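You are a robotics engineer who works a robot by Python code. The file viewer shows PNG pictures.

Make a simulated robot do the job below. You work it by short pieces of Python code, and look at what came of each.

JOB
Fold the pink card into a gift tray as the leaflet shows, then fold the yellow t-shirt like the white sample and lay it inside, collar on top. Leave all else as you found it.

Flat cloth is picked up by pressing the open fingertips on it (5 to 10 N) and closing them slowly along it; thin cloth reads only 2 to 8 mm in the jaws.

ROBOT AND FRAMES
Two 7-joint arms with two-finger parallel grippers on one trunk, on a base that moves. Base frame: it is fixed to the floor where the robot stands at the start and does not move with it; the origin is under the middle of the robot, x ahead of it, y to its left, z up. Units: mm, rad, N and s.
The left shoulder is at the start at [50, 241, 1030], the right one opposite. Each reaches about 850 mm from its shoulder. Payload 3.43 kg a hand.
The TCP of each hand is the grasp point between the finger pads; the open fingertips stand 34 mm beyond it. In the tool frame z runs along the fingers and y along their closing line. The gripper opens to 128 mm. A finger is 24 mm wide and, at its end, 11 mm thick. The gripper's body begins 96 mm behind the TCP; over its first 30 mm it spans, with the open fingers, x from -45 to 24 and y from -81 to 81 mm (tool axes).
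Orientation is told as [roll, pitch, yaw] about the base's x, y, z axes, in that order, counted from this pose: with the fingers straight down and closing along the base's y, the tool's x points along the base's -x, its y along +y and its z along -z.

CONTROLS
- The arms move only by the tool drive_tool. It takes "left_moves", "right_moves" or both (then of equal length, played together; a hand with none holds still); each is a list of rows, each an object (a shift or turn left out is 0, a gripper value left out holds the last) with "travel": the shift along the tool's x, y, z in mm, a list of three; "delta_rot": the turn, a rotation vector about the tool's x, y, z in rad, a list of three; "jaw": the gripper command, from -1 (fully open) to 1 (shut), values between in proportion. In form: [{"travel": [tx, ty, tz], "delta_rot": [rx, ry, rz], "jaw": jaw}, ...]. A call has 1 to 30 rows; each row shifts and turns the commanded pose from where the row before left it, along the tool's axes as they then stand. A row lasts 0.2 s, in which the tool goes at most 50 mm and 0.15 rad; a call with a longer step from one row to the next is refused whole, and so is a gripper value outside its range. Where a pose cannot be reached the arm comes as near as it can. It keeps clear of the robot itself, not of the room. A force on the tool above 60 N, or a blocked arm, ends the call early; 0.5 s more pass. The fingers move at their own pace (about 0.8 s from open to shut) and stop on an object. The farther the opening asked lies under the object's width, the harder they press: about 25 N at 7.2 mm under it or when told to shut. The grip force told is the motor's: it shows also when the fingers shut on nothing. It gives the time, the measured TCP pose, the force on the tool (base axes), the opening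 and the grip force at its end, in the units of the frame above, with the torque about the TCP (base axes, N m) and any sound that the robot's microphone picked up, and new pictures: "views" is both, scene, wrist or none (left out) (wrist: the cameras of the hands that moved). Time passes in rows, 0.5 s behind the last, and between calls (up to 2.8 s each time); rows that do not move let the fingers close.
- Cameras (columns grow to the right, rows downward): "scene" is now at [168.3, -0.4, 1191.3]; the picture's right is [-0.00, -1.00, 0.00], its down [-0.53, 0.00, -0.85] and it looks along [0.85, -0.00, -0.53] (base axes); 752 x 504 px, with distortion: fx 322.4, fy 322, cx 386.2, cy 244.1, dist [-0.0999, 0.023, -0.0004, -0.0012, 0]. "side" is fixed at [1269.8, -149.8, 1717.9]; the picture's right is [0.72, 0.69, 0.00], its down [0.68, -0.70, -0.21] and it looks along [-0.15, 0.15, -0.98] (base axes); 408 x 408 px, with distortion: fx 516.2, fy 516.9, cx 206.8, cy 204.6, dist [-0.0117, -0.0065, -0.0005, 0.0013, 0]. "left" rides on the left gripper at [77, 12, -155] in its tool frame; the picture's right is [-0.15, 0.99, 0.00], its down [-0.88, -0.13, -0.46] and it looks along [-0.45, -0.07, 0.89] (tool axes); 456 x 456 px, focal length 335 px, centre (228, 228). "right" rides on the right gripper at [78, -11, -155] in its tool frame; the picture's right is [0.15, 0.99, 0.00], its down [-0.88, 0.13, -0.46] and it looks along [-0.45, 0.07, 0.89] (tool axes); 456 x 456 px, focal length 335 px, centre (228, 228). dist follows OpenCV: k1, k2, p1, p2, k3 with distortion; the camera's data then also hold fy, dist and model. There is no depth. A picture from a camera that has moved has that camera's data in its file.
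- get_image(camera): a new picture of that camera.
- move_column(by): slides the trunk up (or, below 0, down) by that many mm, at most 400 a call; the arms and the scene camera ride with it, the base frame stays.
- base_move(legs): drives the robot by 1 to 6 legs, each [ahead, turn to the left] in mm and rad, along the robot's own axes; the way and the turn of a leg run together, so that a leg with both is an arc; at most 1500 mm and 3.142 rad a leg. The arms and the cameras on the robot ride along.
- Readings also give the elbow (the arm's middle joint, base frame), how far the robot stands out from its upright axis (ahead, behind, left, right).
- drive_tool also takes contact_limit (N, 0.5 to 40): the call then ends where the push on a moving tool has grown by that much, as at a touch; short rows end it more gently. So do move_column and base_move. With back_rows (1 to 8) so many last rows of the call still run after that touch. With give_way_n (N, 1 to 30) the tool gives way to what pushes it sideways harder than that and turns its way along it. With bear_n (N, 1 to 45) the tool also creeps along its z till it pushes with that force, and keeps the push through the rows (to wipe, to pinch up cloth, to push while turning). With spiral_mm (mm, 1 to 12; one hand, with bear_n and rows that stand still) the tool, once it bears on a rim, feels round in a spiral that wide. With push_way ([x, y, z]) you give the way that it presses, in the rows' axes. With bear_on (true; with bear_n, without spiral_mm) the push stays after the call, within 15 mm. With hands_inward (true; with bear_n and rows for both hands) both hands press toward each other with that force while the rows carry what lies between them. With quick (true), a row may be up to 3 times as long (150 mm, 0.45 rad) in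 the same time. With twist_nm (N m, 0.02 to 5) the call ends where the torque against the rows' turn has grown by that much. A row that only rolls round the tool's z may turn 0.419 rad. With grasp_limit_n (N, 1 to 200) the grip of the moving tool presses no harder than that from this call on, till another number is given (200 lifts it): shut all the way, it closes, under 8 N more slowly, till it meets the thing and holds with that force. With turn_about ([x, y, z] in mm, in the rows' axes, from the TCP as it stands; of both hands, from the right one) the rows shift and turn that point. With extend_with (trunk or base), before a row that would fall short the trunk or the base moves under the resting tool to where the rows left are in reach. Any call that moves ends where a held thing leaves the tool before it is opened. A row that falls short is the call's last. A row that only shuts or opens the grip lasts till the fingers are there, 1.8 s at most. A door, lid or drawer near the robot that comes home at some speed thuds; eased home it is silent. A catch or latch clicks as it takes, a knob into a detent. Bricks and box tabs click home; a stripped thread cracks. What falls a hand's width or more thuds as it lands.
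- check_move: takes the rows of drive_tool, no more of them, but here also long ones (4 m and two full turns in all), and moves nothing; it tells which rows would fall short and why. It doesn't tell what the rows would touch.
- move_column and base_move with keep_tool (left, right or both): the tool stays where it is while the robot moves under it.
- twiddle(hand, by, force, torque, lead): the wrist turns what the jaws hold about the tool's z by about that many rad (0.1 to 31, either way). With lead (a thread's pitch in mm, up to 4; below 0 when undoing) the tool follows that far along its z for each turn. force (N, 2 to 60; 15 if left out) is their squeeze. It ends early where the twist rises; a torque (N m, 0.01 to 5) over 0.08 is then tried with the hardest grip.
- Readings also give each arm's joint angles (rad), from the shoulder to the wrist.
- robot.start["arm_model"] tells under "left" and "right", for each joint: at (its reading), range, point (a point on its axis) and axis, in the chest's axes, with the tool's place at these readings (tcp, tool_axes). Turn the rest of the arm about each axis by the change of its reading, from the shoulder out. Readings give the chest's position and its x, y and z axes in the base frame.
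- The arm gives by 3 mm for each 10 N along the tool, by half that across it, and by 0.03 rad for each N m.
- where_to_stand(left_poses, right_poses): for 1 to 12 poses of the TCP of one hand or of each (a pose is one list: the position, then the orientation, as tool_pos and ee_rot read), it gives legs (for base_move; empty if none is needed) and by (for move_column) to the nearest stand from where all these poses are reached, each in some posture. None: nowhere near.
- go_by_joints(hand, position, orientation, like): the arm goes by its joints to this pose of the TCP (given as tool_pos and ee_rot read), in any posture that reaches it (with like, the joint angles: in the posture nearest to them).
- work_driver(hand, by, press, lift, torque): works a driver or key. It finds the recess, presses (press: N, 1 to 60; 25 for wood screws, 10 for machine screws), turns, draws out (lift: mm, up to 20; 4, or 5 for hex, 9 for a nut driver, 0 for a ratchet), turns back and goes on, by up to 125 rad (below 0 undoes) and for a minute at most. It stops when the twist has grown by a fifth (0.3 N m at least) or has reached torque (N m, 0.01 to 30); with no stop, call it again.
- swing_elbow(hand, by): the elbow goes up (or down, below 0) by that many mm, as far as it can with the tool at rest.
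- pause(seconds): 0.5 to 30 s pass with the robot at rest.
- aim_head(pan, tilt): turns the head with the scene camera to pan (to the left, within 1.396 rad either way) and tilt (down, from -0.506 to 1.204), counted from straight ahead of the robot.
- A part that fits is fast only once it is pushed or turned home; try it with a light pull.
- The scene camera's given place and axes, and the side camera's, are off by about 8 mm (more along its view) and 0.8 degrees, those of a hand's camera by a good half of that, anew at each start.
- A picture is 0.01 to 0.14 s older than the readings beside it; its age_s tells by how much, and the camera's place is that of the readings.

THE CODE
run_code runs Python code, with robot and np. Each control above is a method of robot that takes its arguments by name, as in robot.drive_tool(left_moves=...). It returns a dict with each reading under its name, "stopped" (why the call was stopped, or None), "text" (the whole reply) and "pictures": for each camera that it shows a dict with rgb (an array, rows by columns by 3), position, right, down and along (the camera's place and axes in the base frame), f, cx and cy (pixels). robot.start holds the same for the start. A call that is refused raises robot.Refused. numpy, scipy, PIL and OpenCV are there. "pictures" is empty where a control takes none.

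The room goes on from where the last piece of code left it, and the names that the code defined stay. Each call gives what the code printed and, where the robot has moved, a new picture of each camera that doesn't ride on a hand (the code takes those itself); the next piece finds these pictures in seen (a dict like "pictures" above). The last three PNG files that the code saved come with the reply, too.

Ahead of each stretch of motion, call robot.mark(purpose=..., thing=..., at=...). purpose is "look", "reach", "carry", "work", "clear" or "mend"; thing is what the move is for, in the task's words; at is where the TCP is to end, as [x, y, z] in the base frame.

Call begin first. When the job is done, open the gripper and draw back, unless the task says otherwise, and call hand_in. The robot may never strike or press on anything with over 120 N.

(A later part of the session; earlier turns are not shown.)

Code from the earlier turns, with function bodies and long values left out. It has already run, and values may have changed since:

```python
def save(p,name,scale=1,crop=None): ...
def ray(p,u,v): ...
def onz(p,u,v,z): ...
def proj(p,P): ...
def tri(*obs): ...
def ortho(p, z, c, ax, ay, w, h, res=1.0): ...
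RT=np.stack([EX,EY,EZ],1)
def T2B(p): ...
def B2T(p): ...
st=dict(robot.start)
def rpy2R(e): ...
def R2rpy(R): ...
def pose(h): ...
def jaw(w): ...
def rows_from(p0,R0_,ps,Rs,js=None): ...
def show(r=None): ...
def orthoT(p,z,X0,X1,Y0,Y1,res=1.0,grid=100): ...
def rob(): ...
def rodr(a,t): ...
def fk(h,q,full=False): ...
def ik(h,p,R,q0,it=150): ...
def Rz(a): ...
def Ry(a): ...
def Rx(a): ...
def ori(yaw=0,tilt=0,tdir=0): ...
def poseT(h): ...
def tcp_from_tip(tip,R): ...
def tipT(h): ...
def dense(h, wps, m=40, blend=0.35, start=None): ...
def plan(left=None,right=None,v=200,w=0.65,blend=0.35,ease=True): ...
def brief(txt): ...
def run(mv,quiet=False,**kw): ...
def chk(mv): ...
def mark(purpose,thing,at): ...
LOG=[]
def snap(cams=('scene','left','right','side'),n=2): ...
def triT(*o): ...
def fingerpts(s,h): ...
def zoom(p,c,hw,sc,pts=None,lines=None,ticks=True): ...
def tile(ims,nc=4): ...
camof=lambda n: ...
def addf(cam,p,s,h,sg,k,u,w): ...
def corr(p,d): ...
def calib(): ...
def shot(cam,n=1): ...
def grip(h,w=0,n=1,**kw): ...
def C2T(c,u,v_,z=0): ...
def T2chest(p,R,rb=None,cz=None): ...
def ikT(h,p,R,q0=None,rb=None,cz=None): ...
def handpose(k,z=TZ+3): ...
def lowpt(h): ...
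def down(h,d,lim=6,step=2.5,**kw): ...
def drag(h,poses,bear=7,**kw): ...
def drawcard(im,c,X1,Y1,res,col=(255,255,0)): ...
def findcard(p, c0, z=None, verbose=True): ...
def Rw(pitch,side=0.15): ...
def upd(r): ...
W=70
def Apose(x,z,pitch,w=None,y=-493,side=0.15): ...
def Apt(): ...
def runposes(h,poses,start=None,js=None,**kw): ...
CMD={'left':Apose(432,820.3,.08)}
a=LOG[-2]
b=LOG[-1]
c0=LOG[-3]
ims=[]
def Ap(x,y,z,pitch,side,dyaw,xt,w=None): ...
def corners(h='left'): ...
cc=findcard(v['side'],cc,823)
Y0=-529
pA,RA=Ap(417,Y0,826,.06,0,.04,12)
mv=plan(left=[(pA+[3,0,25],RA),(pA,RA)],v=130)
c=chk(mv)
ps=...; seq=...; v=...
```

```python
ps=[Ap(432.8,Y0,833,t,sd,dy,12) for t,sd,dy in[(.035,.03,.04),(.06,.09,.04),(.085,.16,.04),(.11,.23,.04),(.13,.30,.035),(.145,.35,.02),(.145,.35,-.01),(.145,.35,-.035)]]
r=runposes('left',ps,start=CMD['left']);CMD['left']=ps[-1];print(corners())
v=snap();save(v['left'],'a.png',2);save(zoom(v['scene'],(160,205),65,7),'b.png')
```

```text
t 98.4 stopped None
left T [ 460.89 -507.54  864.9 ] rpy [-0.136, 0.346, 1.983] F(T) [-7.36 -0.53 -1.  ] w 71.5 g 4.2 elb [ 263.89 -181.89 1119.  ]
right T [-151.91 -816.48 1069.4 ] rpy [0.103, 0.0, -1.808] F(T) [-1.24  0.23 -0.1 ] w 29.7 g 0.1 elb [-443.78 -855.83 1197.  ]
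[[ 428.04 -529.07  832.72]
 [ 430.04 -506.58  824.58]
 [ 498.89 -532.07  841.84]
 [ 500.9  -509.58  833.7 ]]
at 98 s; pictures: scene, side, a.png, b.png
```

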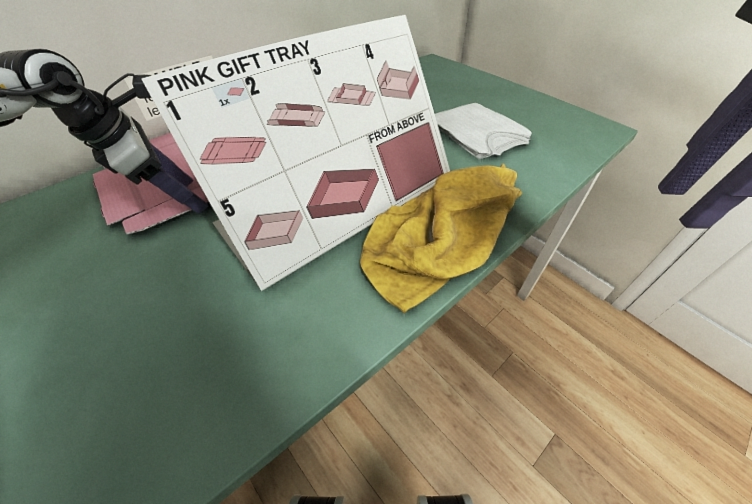

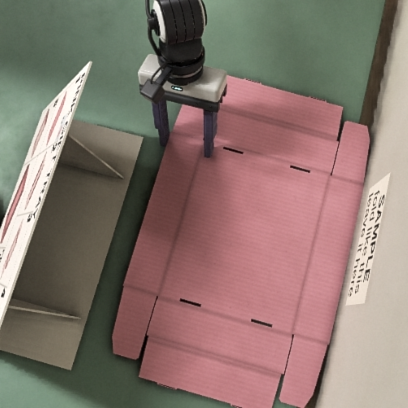

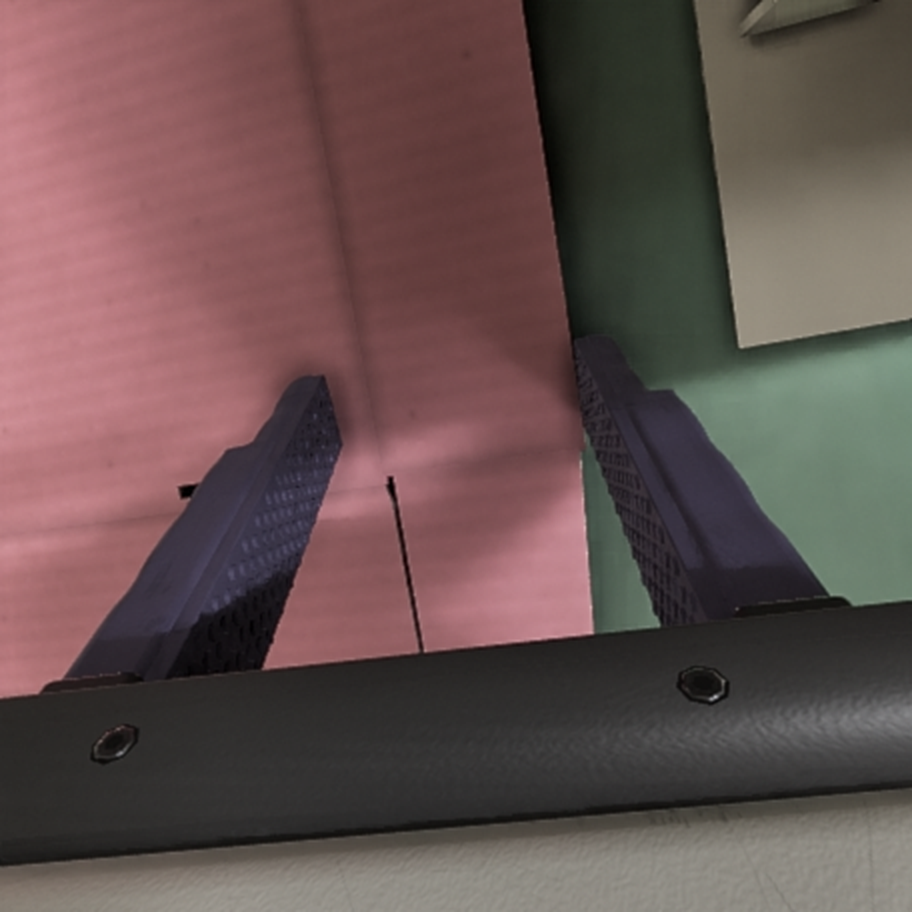

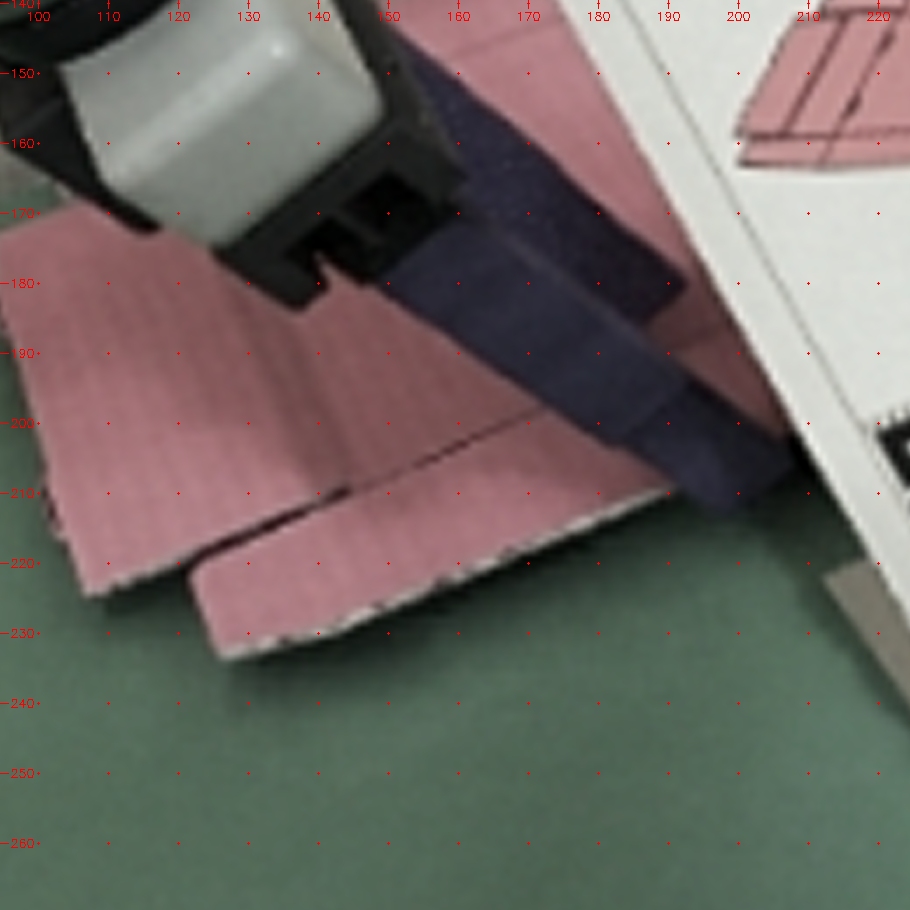

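```python
Y1=-507
seq=[(434.7,826.5,.10),(434.7,829,.05),(435,831.5,.01),(436,833.5,-.02),(438.5,836,-.03),(441.5,839,-.02),(444.5,842.5,.02),(448,846,.06),(452,849.5,.1),(457,852.5,.1),(463,855,.1),(469,856.5,.1)]
ps=[Ap(x,Y1,z,t,.35,-.03,-12) for x,z,t in seq]
r=runposes('left',ps,start=CMD['left']);CMD['left']=ps[-1];print(corners())
v=snap();save(v['left'],'a.png',2);save(zoom(v['scene'],(160,205),65,7),'b.png');save(v['side'],'c.png',3)
```

```text
t 101.3 stopped None
left T [ 497.84 -507.93  896.3 ] rpy [-0.091, 0.347, 2.005] F(T) [-3.44  0.17  1.7 ] w 71.5 g 2.8 elb [ 265.66 -218.21 1121.  ]
right T [-151.77 -816.44 1069.3 ] rpy [0.103, 0.0, -1.808] F(T) [-1.07  0.13  0.8 ] w 29.7 g 0.1 elb [-443.78 -855.83 1196.  ]
[[ 463.81 -529.61  865.48]
 [ 465.31 -507.09  857.32]
 [ 535.   -532.16  871.59]
 [ 536.51 -509.64  863.43]]
at 101 s; pictures: scene, side, a.png, b.png, c.png
```

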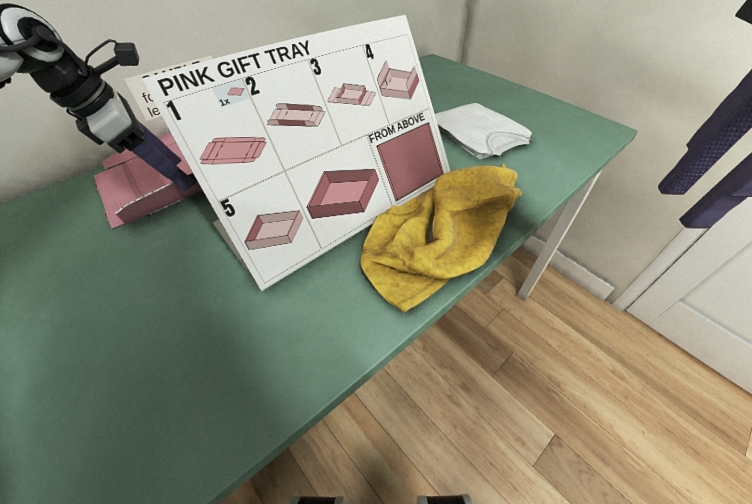

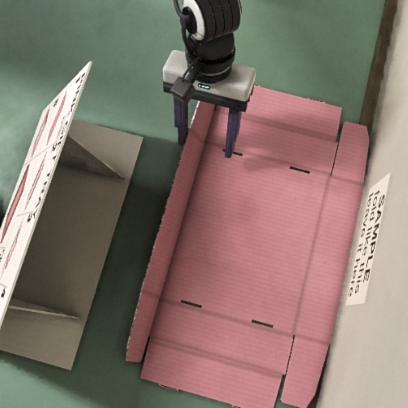

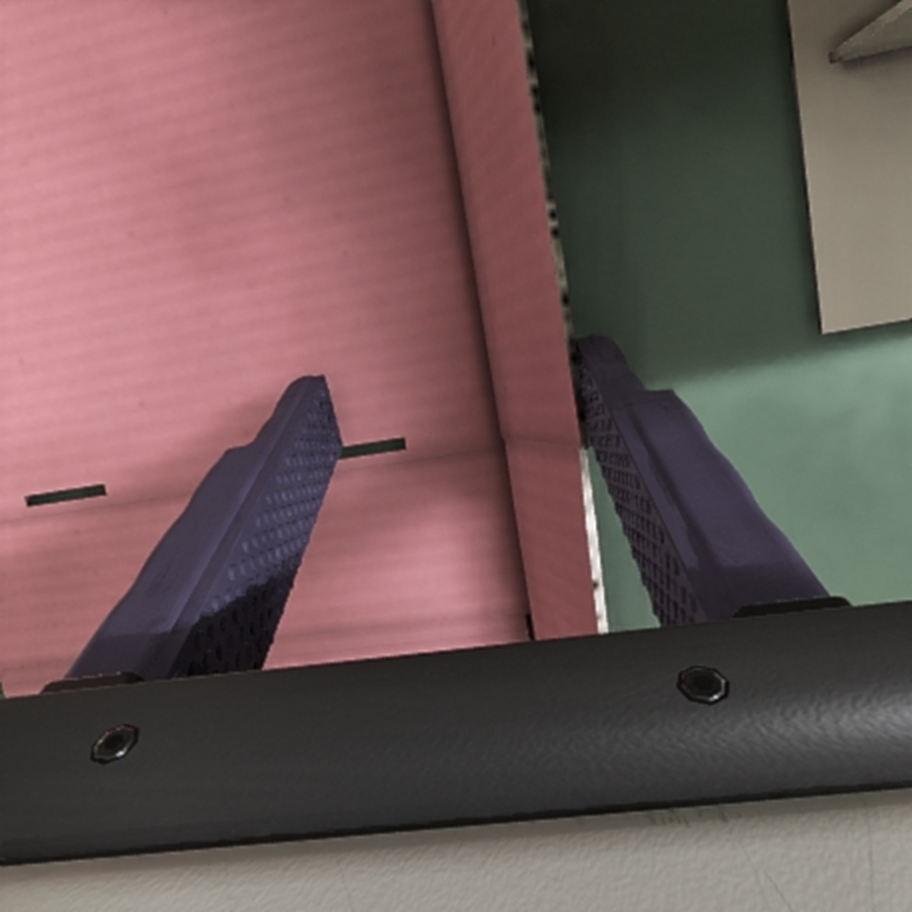

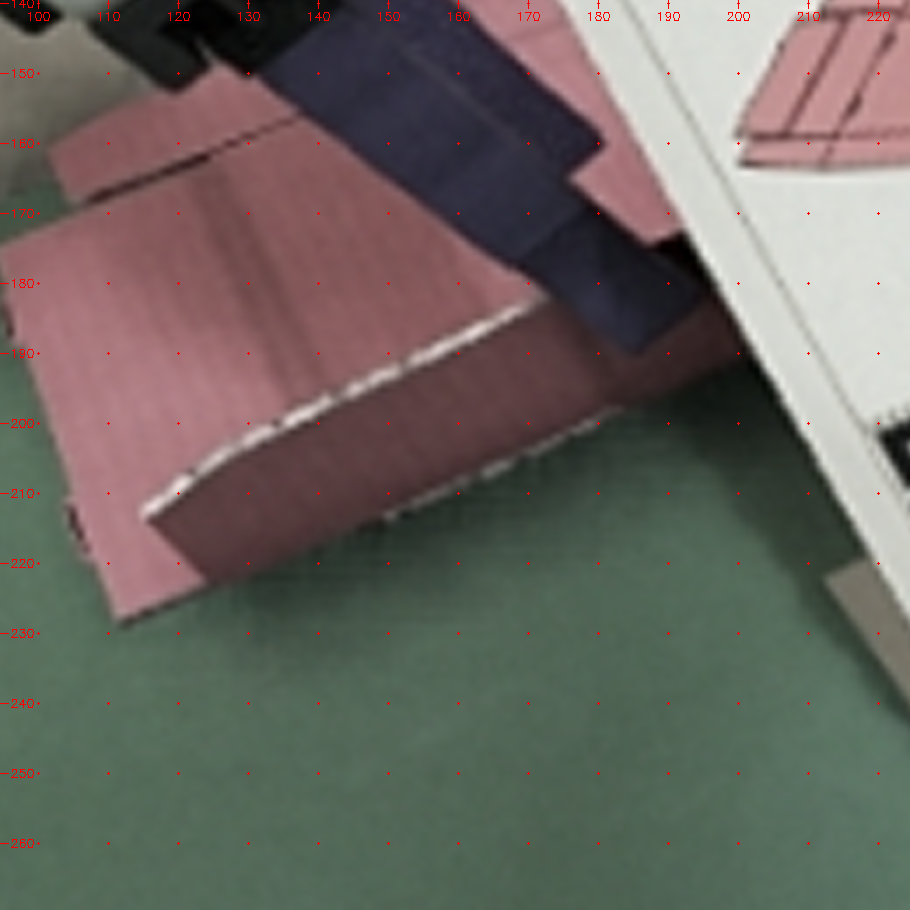

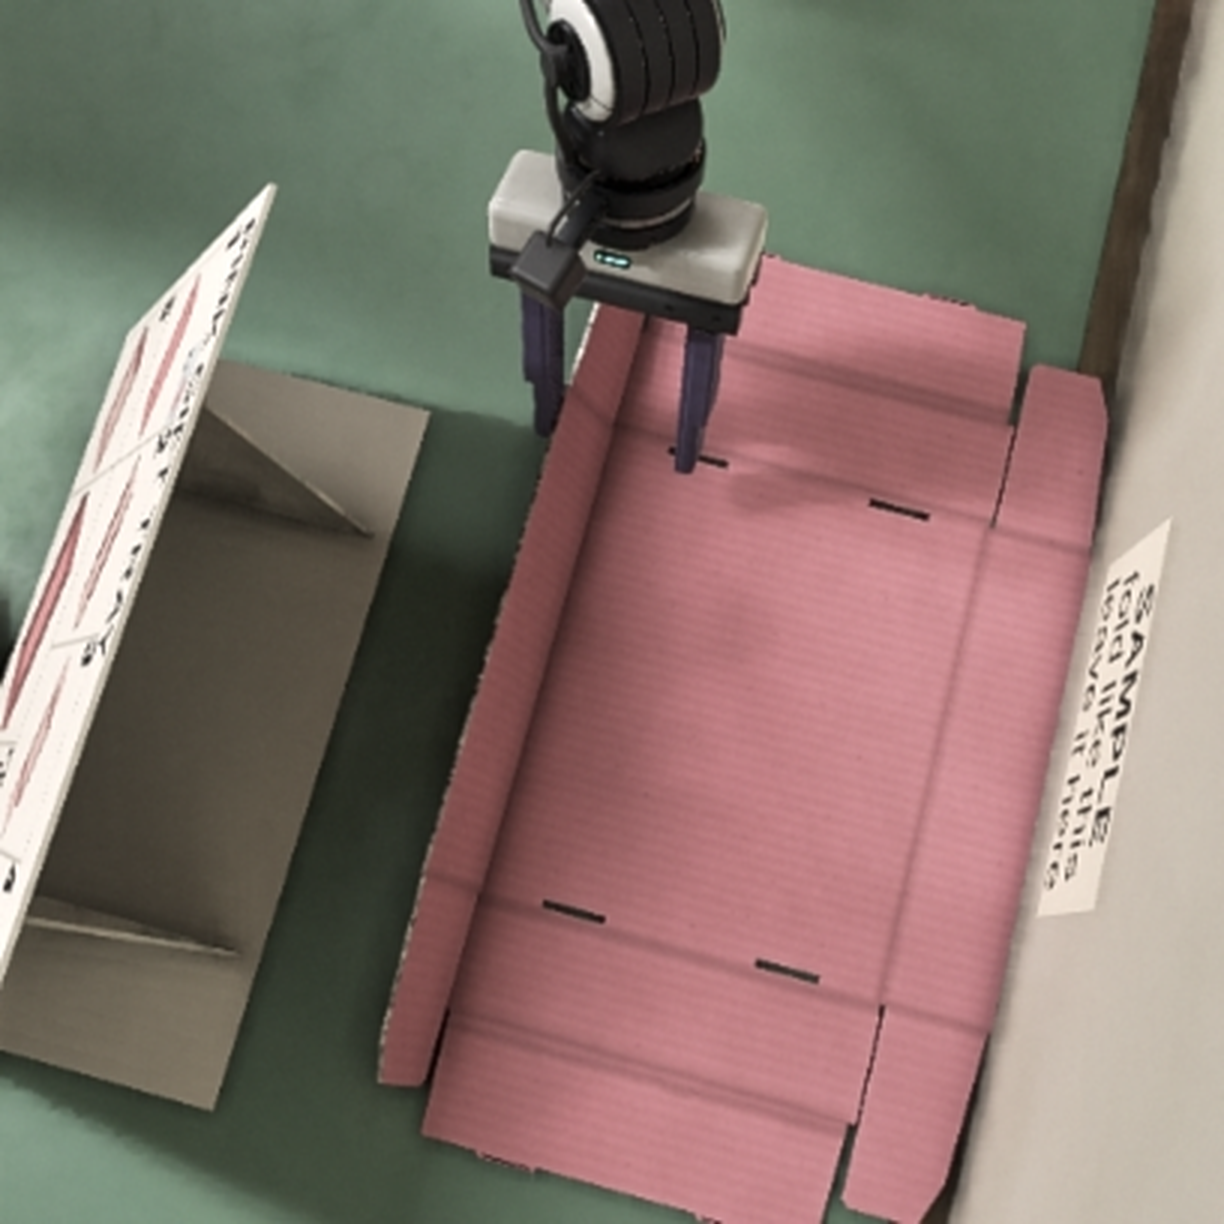

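```python
seq=[(476,858,.33,-507.5),(485,859.5,.29,-508.5),(494,860,.25,-509.5),(503,859.5,.21,-510),(511,858,.18,-510),(517,856,.17,-510)]
ps=[Ap(x,y,z,.1,sd,-.02,-12) for x,z,sd,y in seq]
r=runposes('left',ps,start=CMD['left']);CMD['left']=ps[-1];print(corners())
a=snap(('left','side'))
ps=[Ap(x,-510,z,.1,.17,-.02,-12) for x,z in[(511,857),(498,858),(483,856),(470,853),(463,850)]]
r=runposes('left',ps,start=CMD['left']);CMD['left']=ps[-1];print(corners())
v=snap();save(np.hstack([a['left']['rgb'],v['left']['rgb']]),'a.png',1.6);save(np.hstack([a['side']['rgb'],v['side']['rgb']]),'c.png',1.9)
```

```text
>> left hand out of reach, approached as far as the arm can: row 5 (row 5: the arm is stretched; short by 8.0 mm and 0.035 rad)
t 103.0 stopped None
left T [ 531.51 -514.74  898.6 ] rpy [-0.089, 0.203, 2.028] F(T) [-5.88  1.97  1.1 ] w 71.7 g 3.6 elb [ 246.72 -329.83 1108.  ]
right T [-151.95 -816.34 1069.4 ] rpy [0.103, 0.0, -1.808] F(T) [-1.19  0.54  0.4 ] w 29.7 g 0.0 elb [-443.78 -855.83 1197.  ]
[[ 498.01 -532.51  864.73]
 [ 499.04 -509.03  859.89]
 [ 569.42 -534.36  870.97]
 [ 570.45 -510.87  866.13]]
t 104.4 stopped None
left T [ 481.26 -514.47  892.4 ] rpy [-0.105, 0.204, 2.026] F(T) [ 1.23 -1.93  0.1 ] w 70.4 g 0.1 elb [ 262.2  -239.11 1137.  ]
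right T [-151.28 -816.59 1069.3 ] rpy [0.101, 0.0, -1.808] F(T) [-1.24  0.45  0.8 ] w 29.7 g 0.0 elb [-443.78 -855.83 1196.  ]
[[ 448.97 -532.36  858.11]
 [ 450.04 -508.89  853.24]
 [ 518.97 -534.07  865.33]
 [ 520.05 -510.6   860.47]]
at 104 s; pictures: scene, side, a.png, c.png
```

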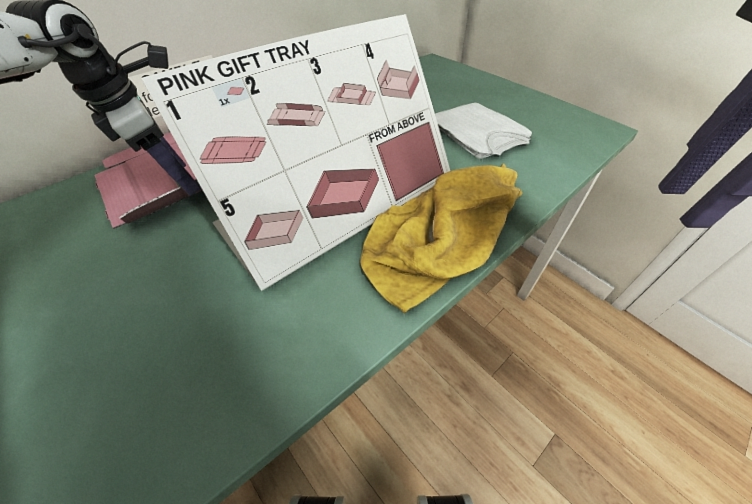

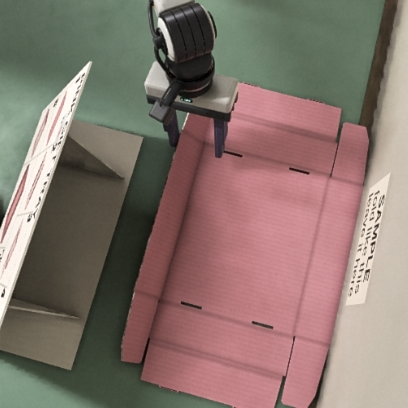

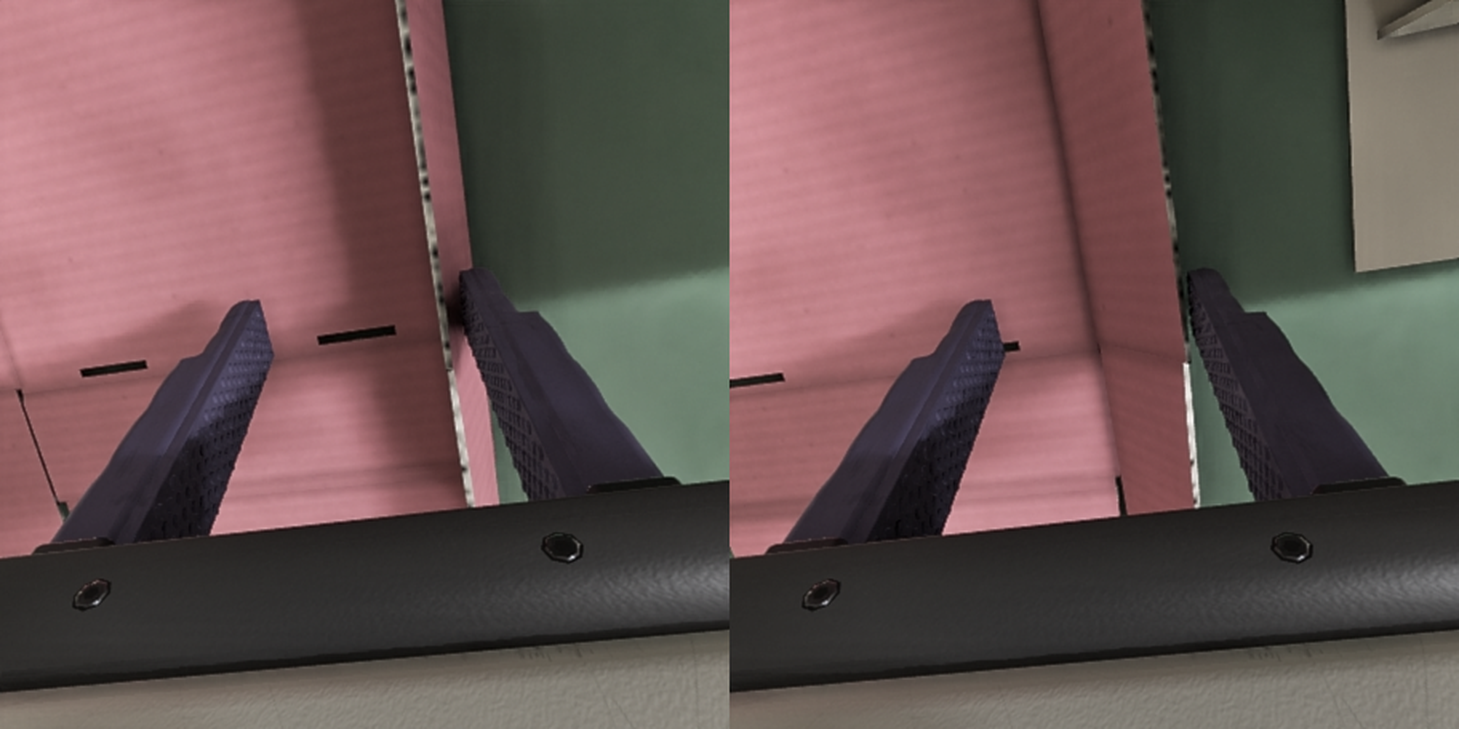

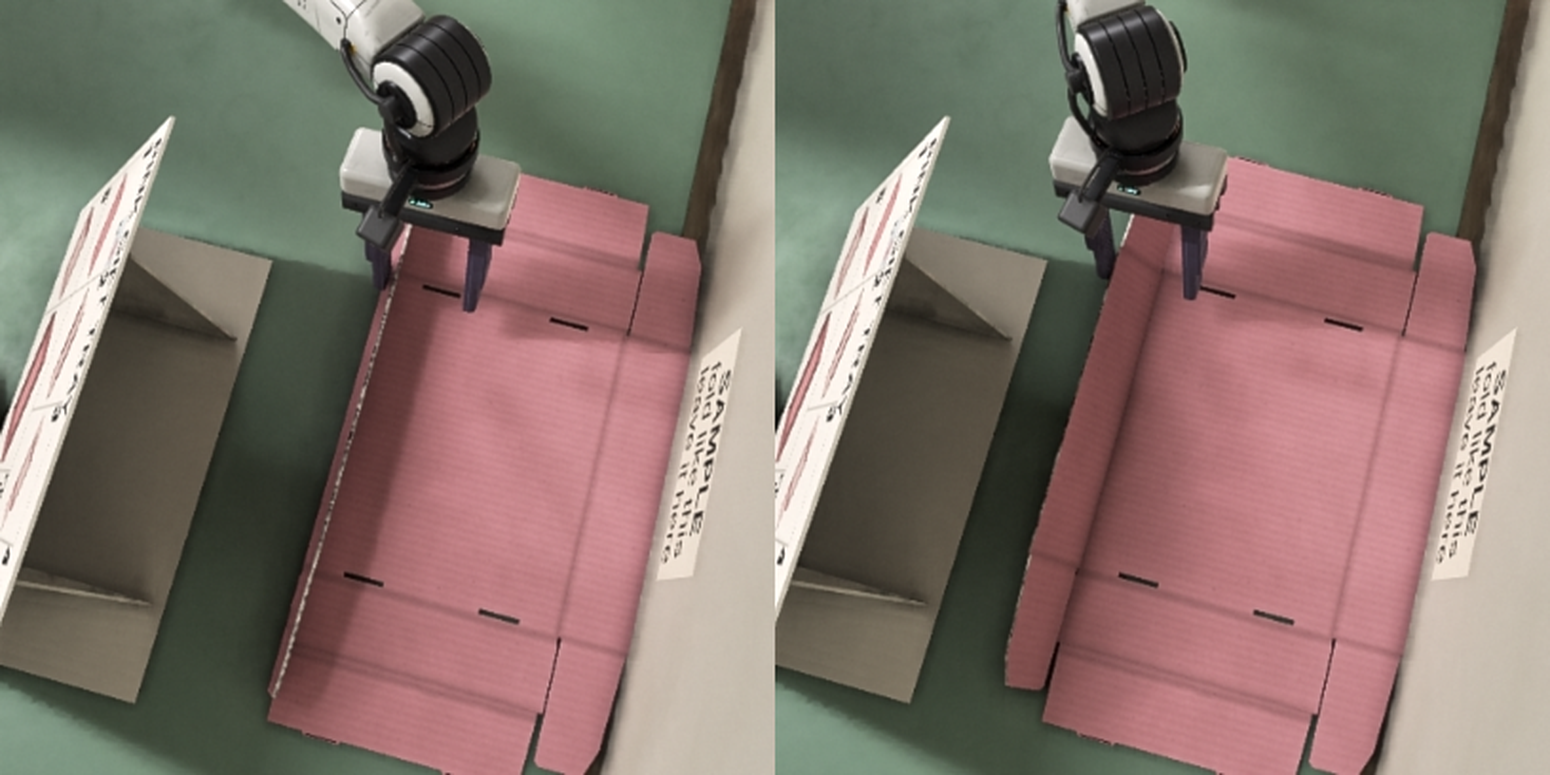

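```python
def TP(p):
    q=dict(p);q['position']=B2T(p['position'])
    for k in('right','down','along'):q[k]=RT.T@np.array(p[k])
    return q
def hinge_angle(p,u,w,P0,axis,d0,r):
    # angle of a point at radius r round the hinge (P0,axis), from d0 toward axis x d0
    o,d=ray(TP(p),u,w);axis=np.array(axis,float);d0=np.array(d0,float);d1=np.cross(axis,d0)
    o2=np.array([(o-P0)@d0,(o-P0)@d1]);e=np.array([d@d0,d@d1])
    ts=np.roots([e@e,2*o2@e,o2@o2-r*r]).real;out=[]
    for t in sorted(ts):q=o2+t*e;out.append((round(float(np.degrees(np.arctan2(q[1],q[0]))),1),round(float((o+t*d-P0)@axis),1)))
    return out
print(B2T(onz(v['left'],(1100-730)/1.6,350/1.6,823)),B2T(onz(v['left'],(1040-730)/1.6,0,823)))
P0=np.array([491.5,-500,821.5])
print('held',hinge_angle(a['left'],440/1.6,310/1.6,P0,[0,1,0],[-1,0,0],62.5),hinge_angle(a['left'],402/1.6,0,P0,[0,1,0],[-1,0,0],62.5))
print('rest',hinge_angle(v['left'],(1180-730)/1.6,310/1.6,P0,[0,1,0],[-1,0,0],62.5),hinge_angle(v['left'],(1148-730)/1.6,0,P0,[0,1,0],[-1,0,0],62.5))
seq=[(462,856,.1,70),(475,859,.12,60),(487,861,.2,50),(499,861,.3,44),(511,859,.38,44),(521,855,.42,44),(528,850,.42,44),(532,846,.42,44)]
ps=[Ap(x,-510,z,t,.17,-.02,-12,w) for x,z,t,w in seq]
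mv={'left_moves':rows_from(*poseT('left'),[a for a,b in ps],[b for a,b in ps])};c=chk(mv)
```

```text
[ 490.1  -498.04  823.  ] [ 490.07 -636.27  823.  ]
held [(102.7, -21.7), (-104.6, 1.4)] [(101.5, -111.7), (-102.6, -151.2)]
rest [(51.2, -20.0), (-52.8, -1.2)] [(48.5, -113.2), (-48.7, -143.1)]
8 rows: every row is in reach
at 104 s; pictures: scene, side
```

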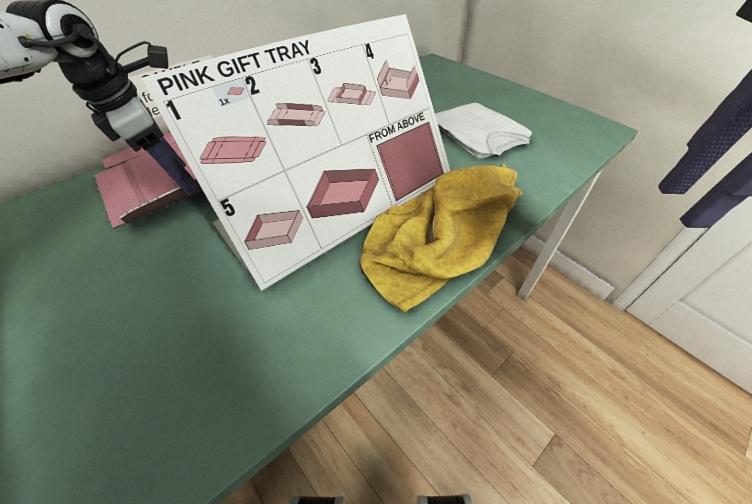

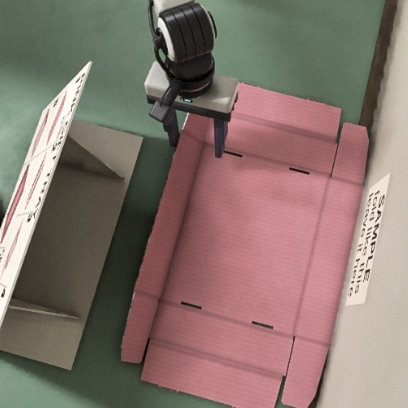

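```python
seq=[(462,856,.1,70),(475,859,.12,62),(487,861,.2,52),(499,861,.3,44),(511,859,.38,44),(520,856,.42,44),(526,852,.42,44),(529,849,.42,44)]
ps=[Ap(x,-510,z,t,.17,-.01,-12,w) for x,z,t,w in seq]
mark('work','pink card, near long wall',ps[-1][0])
r=runposes('left',ps,js=[jaw(44)]+[None]*7);CMD['left']=ps[-1];print(corners())
a=snap(('left','side'))
ps=[Ap(x,-510,z,t,.17,-.01,-12,44) for x,z,t in[(524,853,.42),(512,858,.37),(497,859,.28),(482,856,.2),(472,852,.14),(468,848,.12)]]
r=runposes('left',ps,start=CMD['left']);CMD['left']=ps[-1];print(corners())
v=snap();save(np.hstack([a['left']['rgb'],v['left']['rgb']]),'a.png',1.6);save(np.hstack([a['side']['rgb'],v['side']['rgb']]),'c.png',1.9)
```

```text
t 106.3 stopped None
left T [ 529.8  -517.45  893.2 ] rpy [-0.398, 0.157, 1.997] F(T) [-9.71 -1.29  2.5 ] w 46.2 g 4.1 elb [ 260.84 -239.51 1143.  ]
right T [-152.53 -816.36 1069.5 ] rpy [0.103, 0.0, -1.808] F(T) [-0.32 -0.17  0.5 ] w 29.7 g 0.1 elb [-443.78 -855.83 1196.  ]
[[ 520.35 -534.95  855.28]
 [ 522.12 -511.31  851.52]
 [ 563.03 -535.34  872.96]
 [ 564.8  -511.7   869.21]]
t 108.1 stopped None
left T [ 485.62 -516.52  886.2 ] rpy [-0.113, 0.169, 2.046] F(T) [2.03 0.37 1.  ] w 44.4 g 0.1 elb [ 261.78 -250.29 1134.  ]
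right T [-151.24 -816.5  1069.3 ] rpy [0.103, -0.002, -1.808] F(T) [-0.51  0.74  0.7 ] w 29.7 g 0.1 elb [-443.78 -855.83 1196.  ]
[[ 466.94 -533.97  852.45]
 [ 467.55 -510.32  848.41]
 [ 511.06 -534.27  857.38]
 [ 511.67 -510.62  853.35]]
at 108 s; pictures: scene, side, a.png, c.png
```

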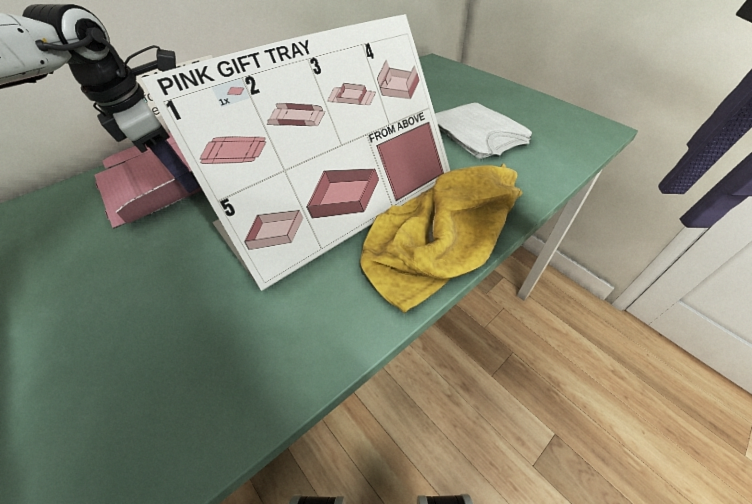

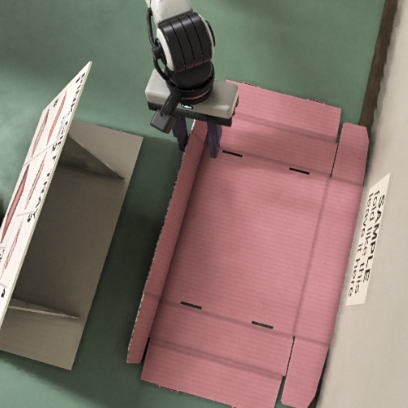

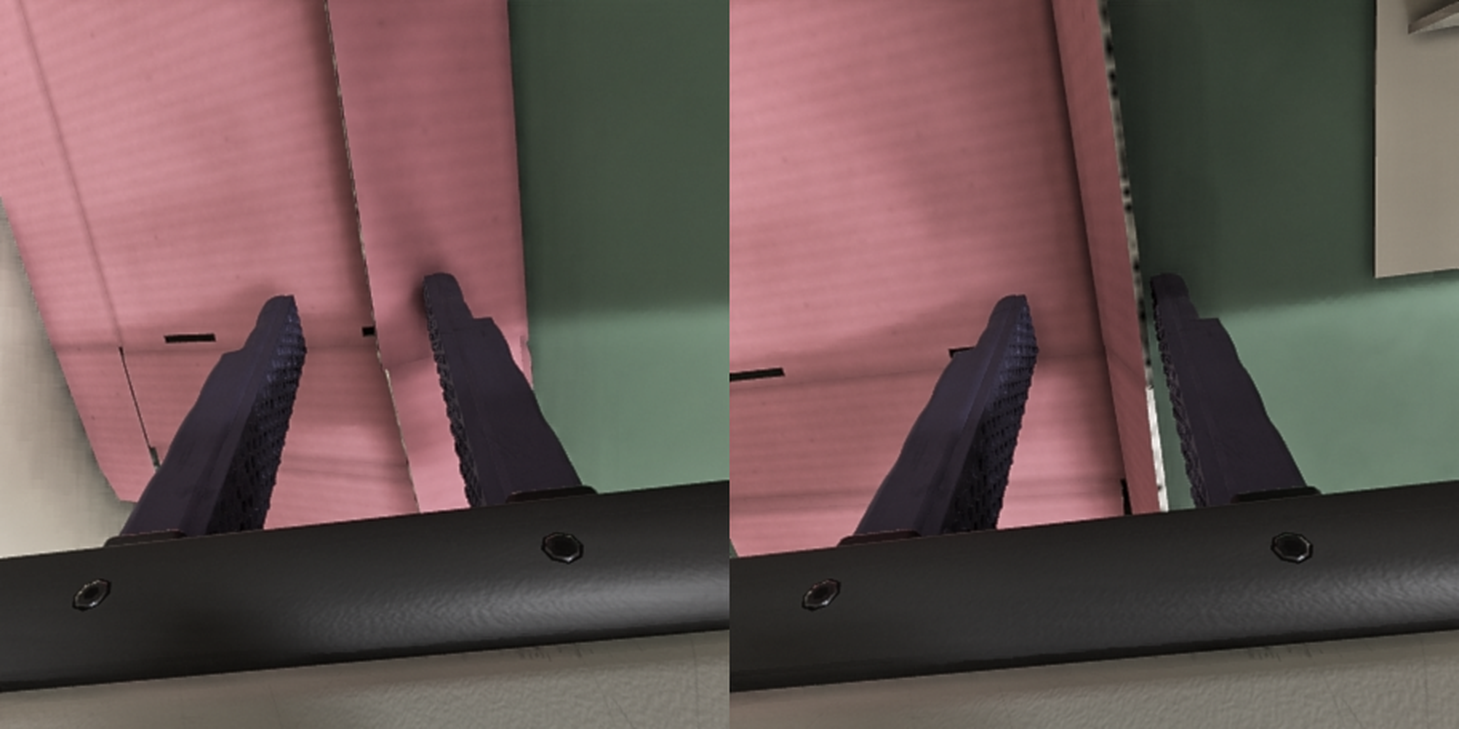

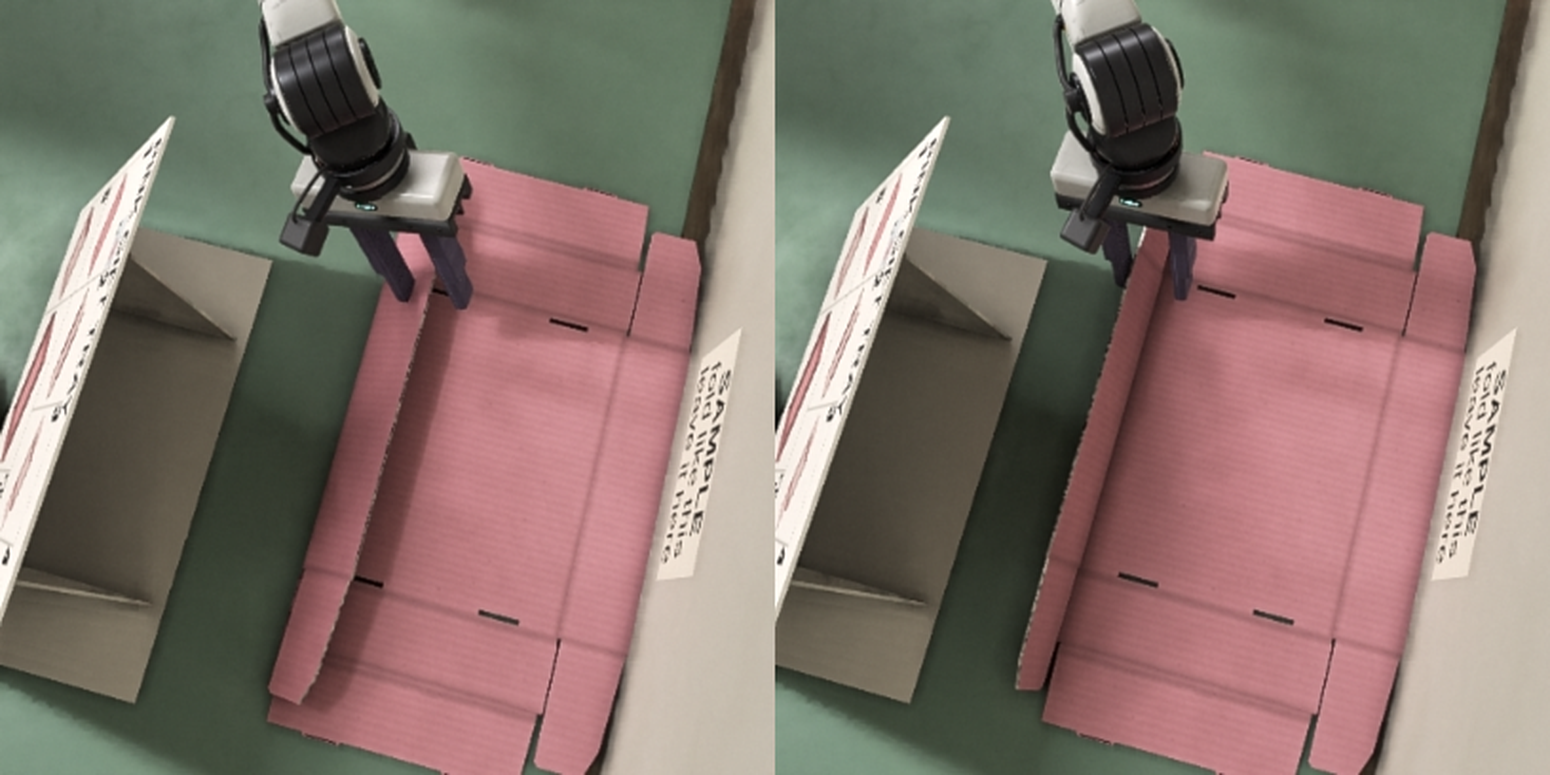

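```python
P0=np.array([490.1,-500,821.5])
print('held',hinge_angle(a['left'],370/1.6,300/1.6,P0,[0,1,0],[-1,0,0],62.5),hinge_angle(a['left'],327/1.6,0,P0,[0,1,0],[-1,0,0],62.5))
print('rest',hinge_angle(v['left'],(1141-730)/1.6,300/1.6,P0,[0,1,0],[-1,0,0],62.5),hinge_angle(v['left'],(1104-730)/1.6,0,P0,[0,1,0],[-1,0,0],62.5))
print('held side',hinge_angle(a['side'],354/1.9,580/1.9,P0,[0,1,0],[-1,0,0],62.5))
print('rest side',hinge_angle(v['side'],(1040-775)/1.9,560/1.9,P0,[0,1,0],[-1,0,0],62.5))
for d in LOG[-8:]:print(d['st']['t'],RT.T@np.array(d['st']['left_wrist_force']),d['st']['left_grasp_force'],d['st']['left_grip_width'])
```

```text
held [(141.7, -27.5), (167.0, -22.4)] [(138.0, -122.2), (171.3, -133.3)]
rest [(69.2, -30.0), (-79.6, -6.1)] [(68.7, -111.1), (-78.7, -146.3)]
held side [(143.5, -287.2), (-138.7, -285.7)]
rest side [(66.0, -291.2), (-50.7, -289.5)]
92.1 [3.13 1.14 0.  ] 0.1 70.2
96.3 [-4.47 -1.09 -0.5 ] 3.0 71.5
98.4 [-7.36 -0.53 -1.  ] 4.2 71.5
101.3 [-3.44  0.17  1.7 ] 2.8 71.5
103.0 [-5.88  1.97  1.1 ] 3.6 71.7
104.4 [ 1.23 -1.93  0.1 ] 0.1 70.4
106.3 [-9.71 -1.29  2.5 ] 4.1 46.2
108.1 [2.03 0.37 1.  ] 0.1 44.4
at 108 s; pictures: none, as the robot has not moved
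```

```python
seq=[(478,856,.14),(492,861,.22),(507,860,.34),(520,856,.42),(530,849,.43),(536,841,.42),(540,833,.41),(541,827,.4),(541,825,.4)]
ps=[Ap(x,-512,z,t,.17,-.01,-12,44) for x,z,t in seq]
mv={'left_moves':rows_from(*poseT('left'),[a for a,b in ps],[b for a,b in ps])};c=chk(mv)
if 'every row' in c['text']:
    mark('work','pink card, near long wall',ps[-1][0])
    r=run(mv);CMD['left']=ps[-1];print(corners())
    a=snap(('left','side'))
    ps=[Ap(x,-512,z,t,.17,-.01,-12,44) for x,z,t in[(539,834,.41),(533,846,.42),(520,856,.40),(503,860,.32),(487,857,.22),(475,851,.14),(470,846,.1)]]
    r=runposes('left',ps,start=CMD['left']);CMD['left']=ps[-1];print(corners())
    v=snap();save(np.hstack([a['left']['rgb'],v['left']['rgb']]),'a.png',1.6);save(np.hstack([a['side']['rgb'],v['side']['rgb']]),'c.png',1.9)
```

```text
9 rows: every row is in reach
t 110.4 stopped None
left T [ 534.94 -519.93  888.6 ] rpy [-0.377, 0.154, 1.995] F(T) [-23.09   5.92  31.9 ] w 46.2 g 5.2 elb [ 262.09 -253.88 1132.  ]
right T [-156.12 -815.42 1069.8 ] rpy [0.108, 0.002, -1.808] F(T) [-0.42  0.69  1.2 ] w 29.7 g 0.0 elb [-443.78 -855.83 1196.  ]
[[ 524.62 -537.2   850.8 ]
 [ 526.44 -513.55  847.12]
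 [ 567.65 -537.89  867.61]
 [ 569.47 -514.25  863.92]]
t 114.5 stopped None
left T [ 487.78 -518.61  883.3 ] rpy [-0.101, 0.169, 2.044] F(T) [-0.54 -1.19  0.7 ] w 44.4 g 0.1 elb [ 261.05 -257.87 1132.  ]
right T [-151.32 -816.45 1069.6 ] rpy [0.103, -0.002, -1.808] F(T) [-1.76  0.74 -0.3 ] w 29.7 g 0.1 elb [-443.78 -855.83 1197.  ]
[[ 468.63 -535.98  849.77]
 [ 469.28 -512.33  845.73]
 [ 512.8  -536.46  854.18]
 [ 513.46 -512.81  850.14]]
at 114 s; pictures: scene, side, a.png, c.png
```

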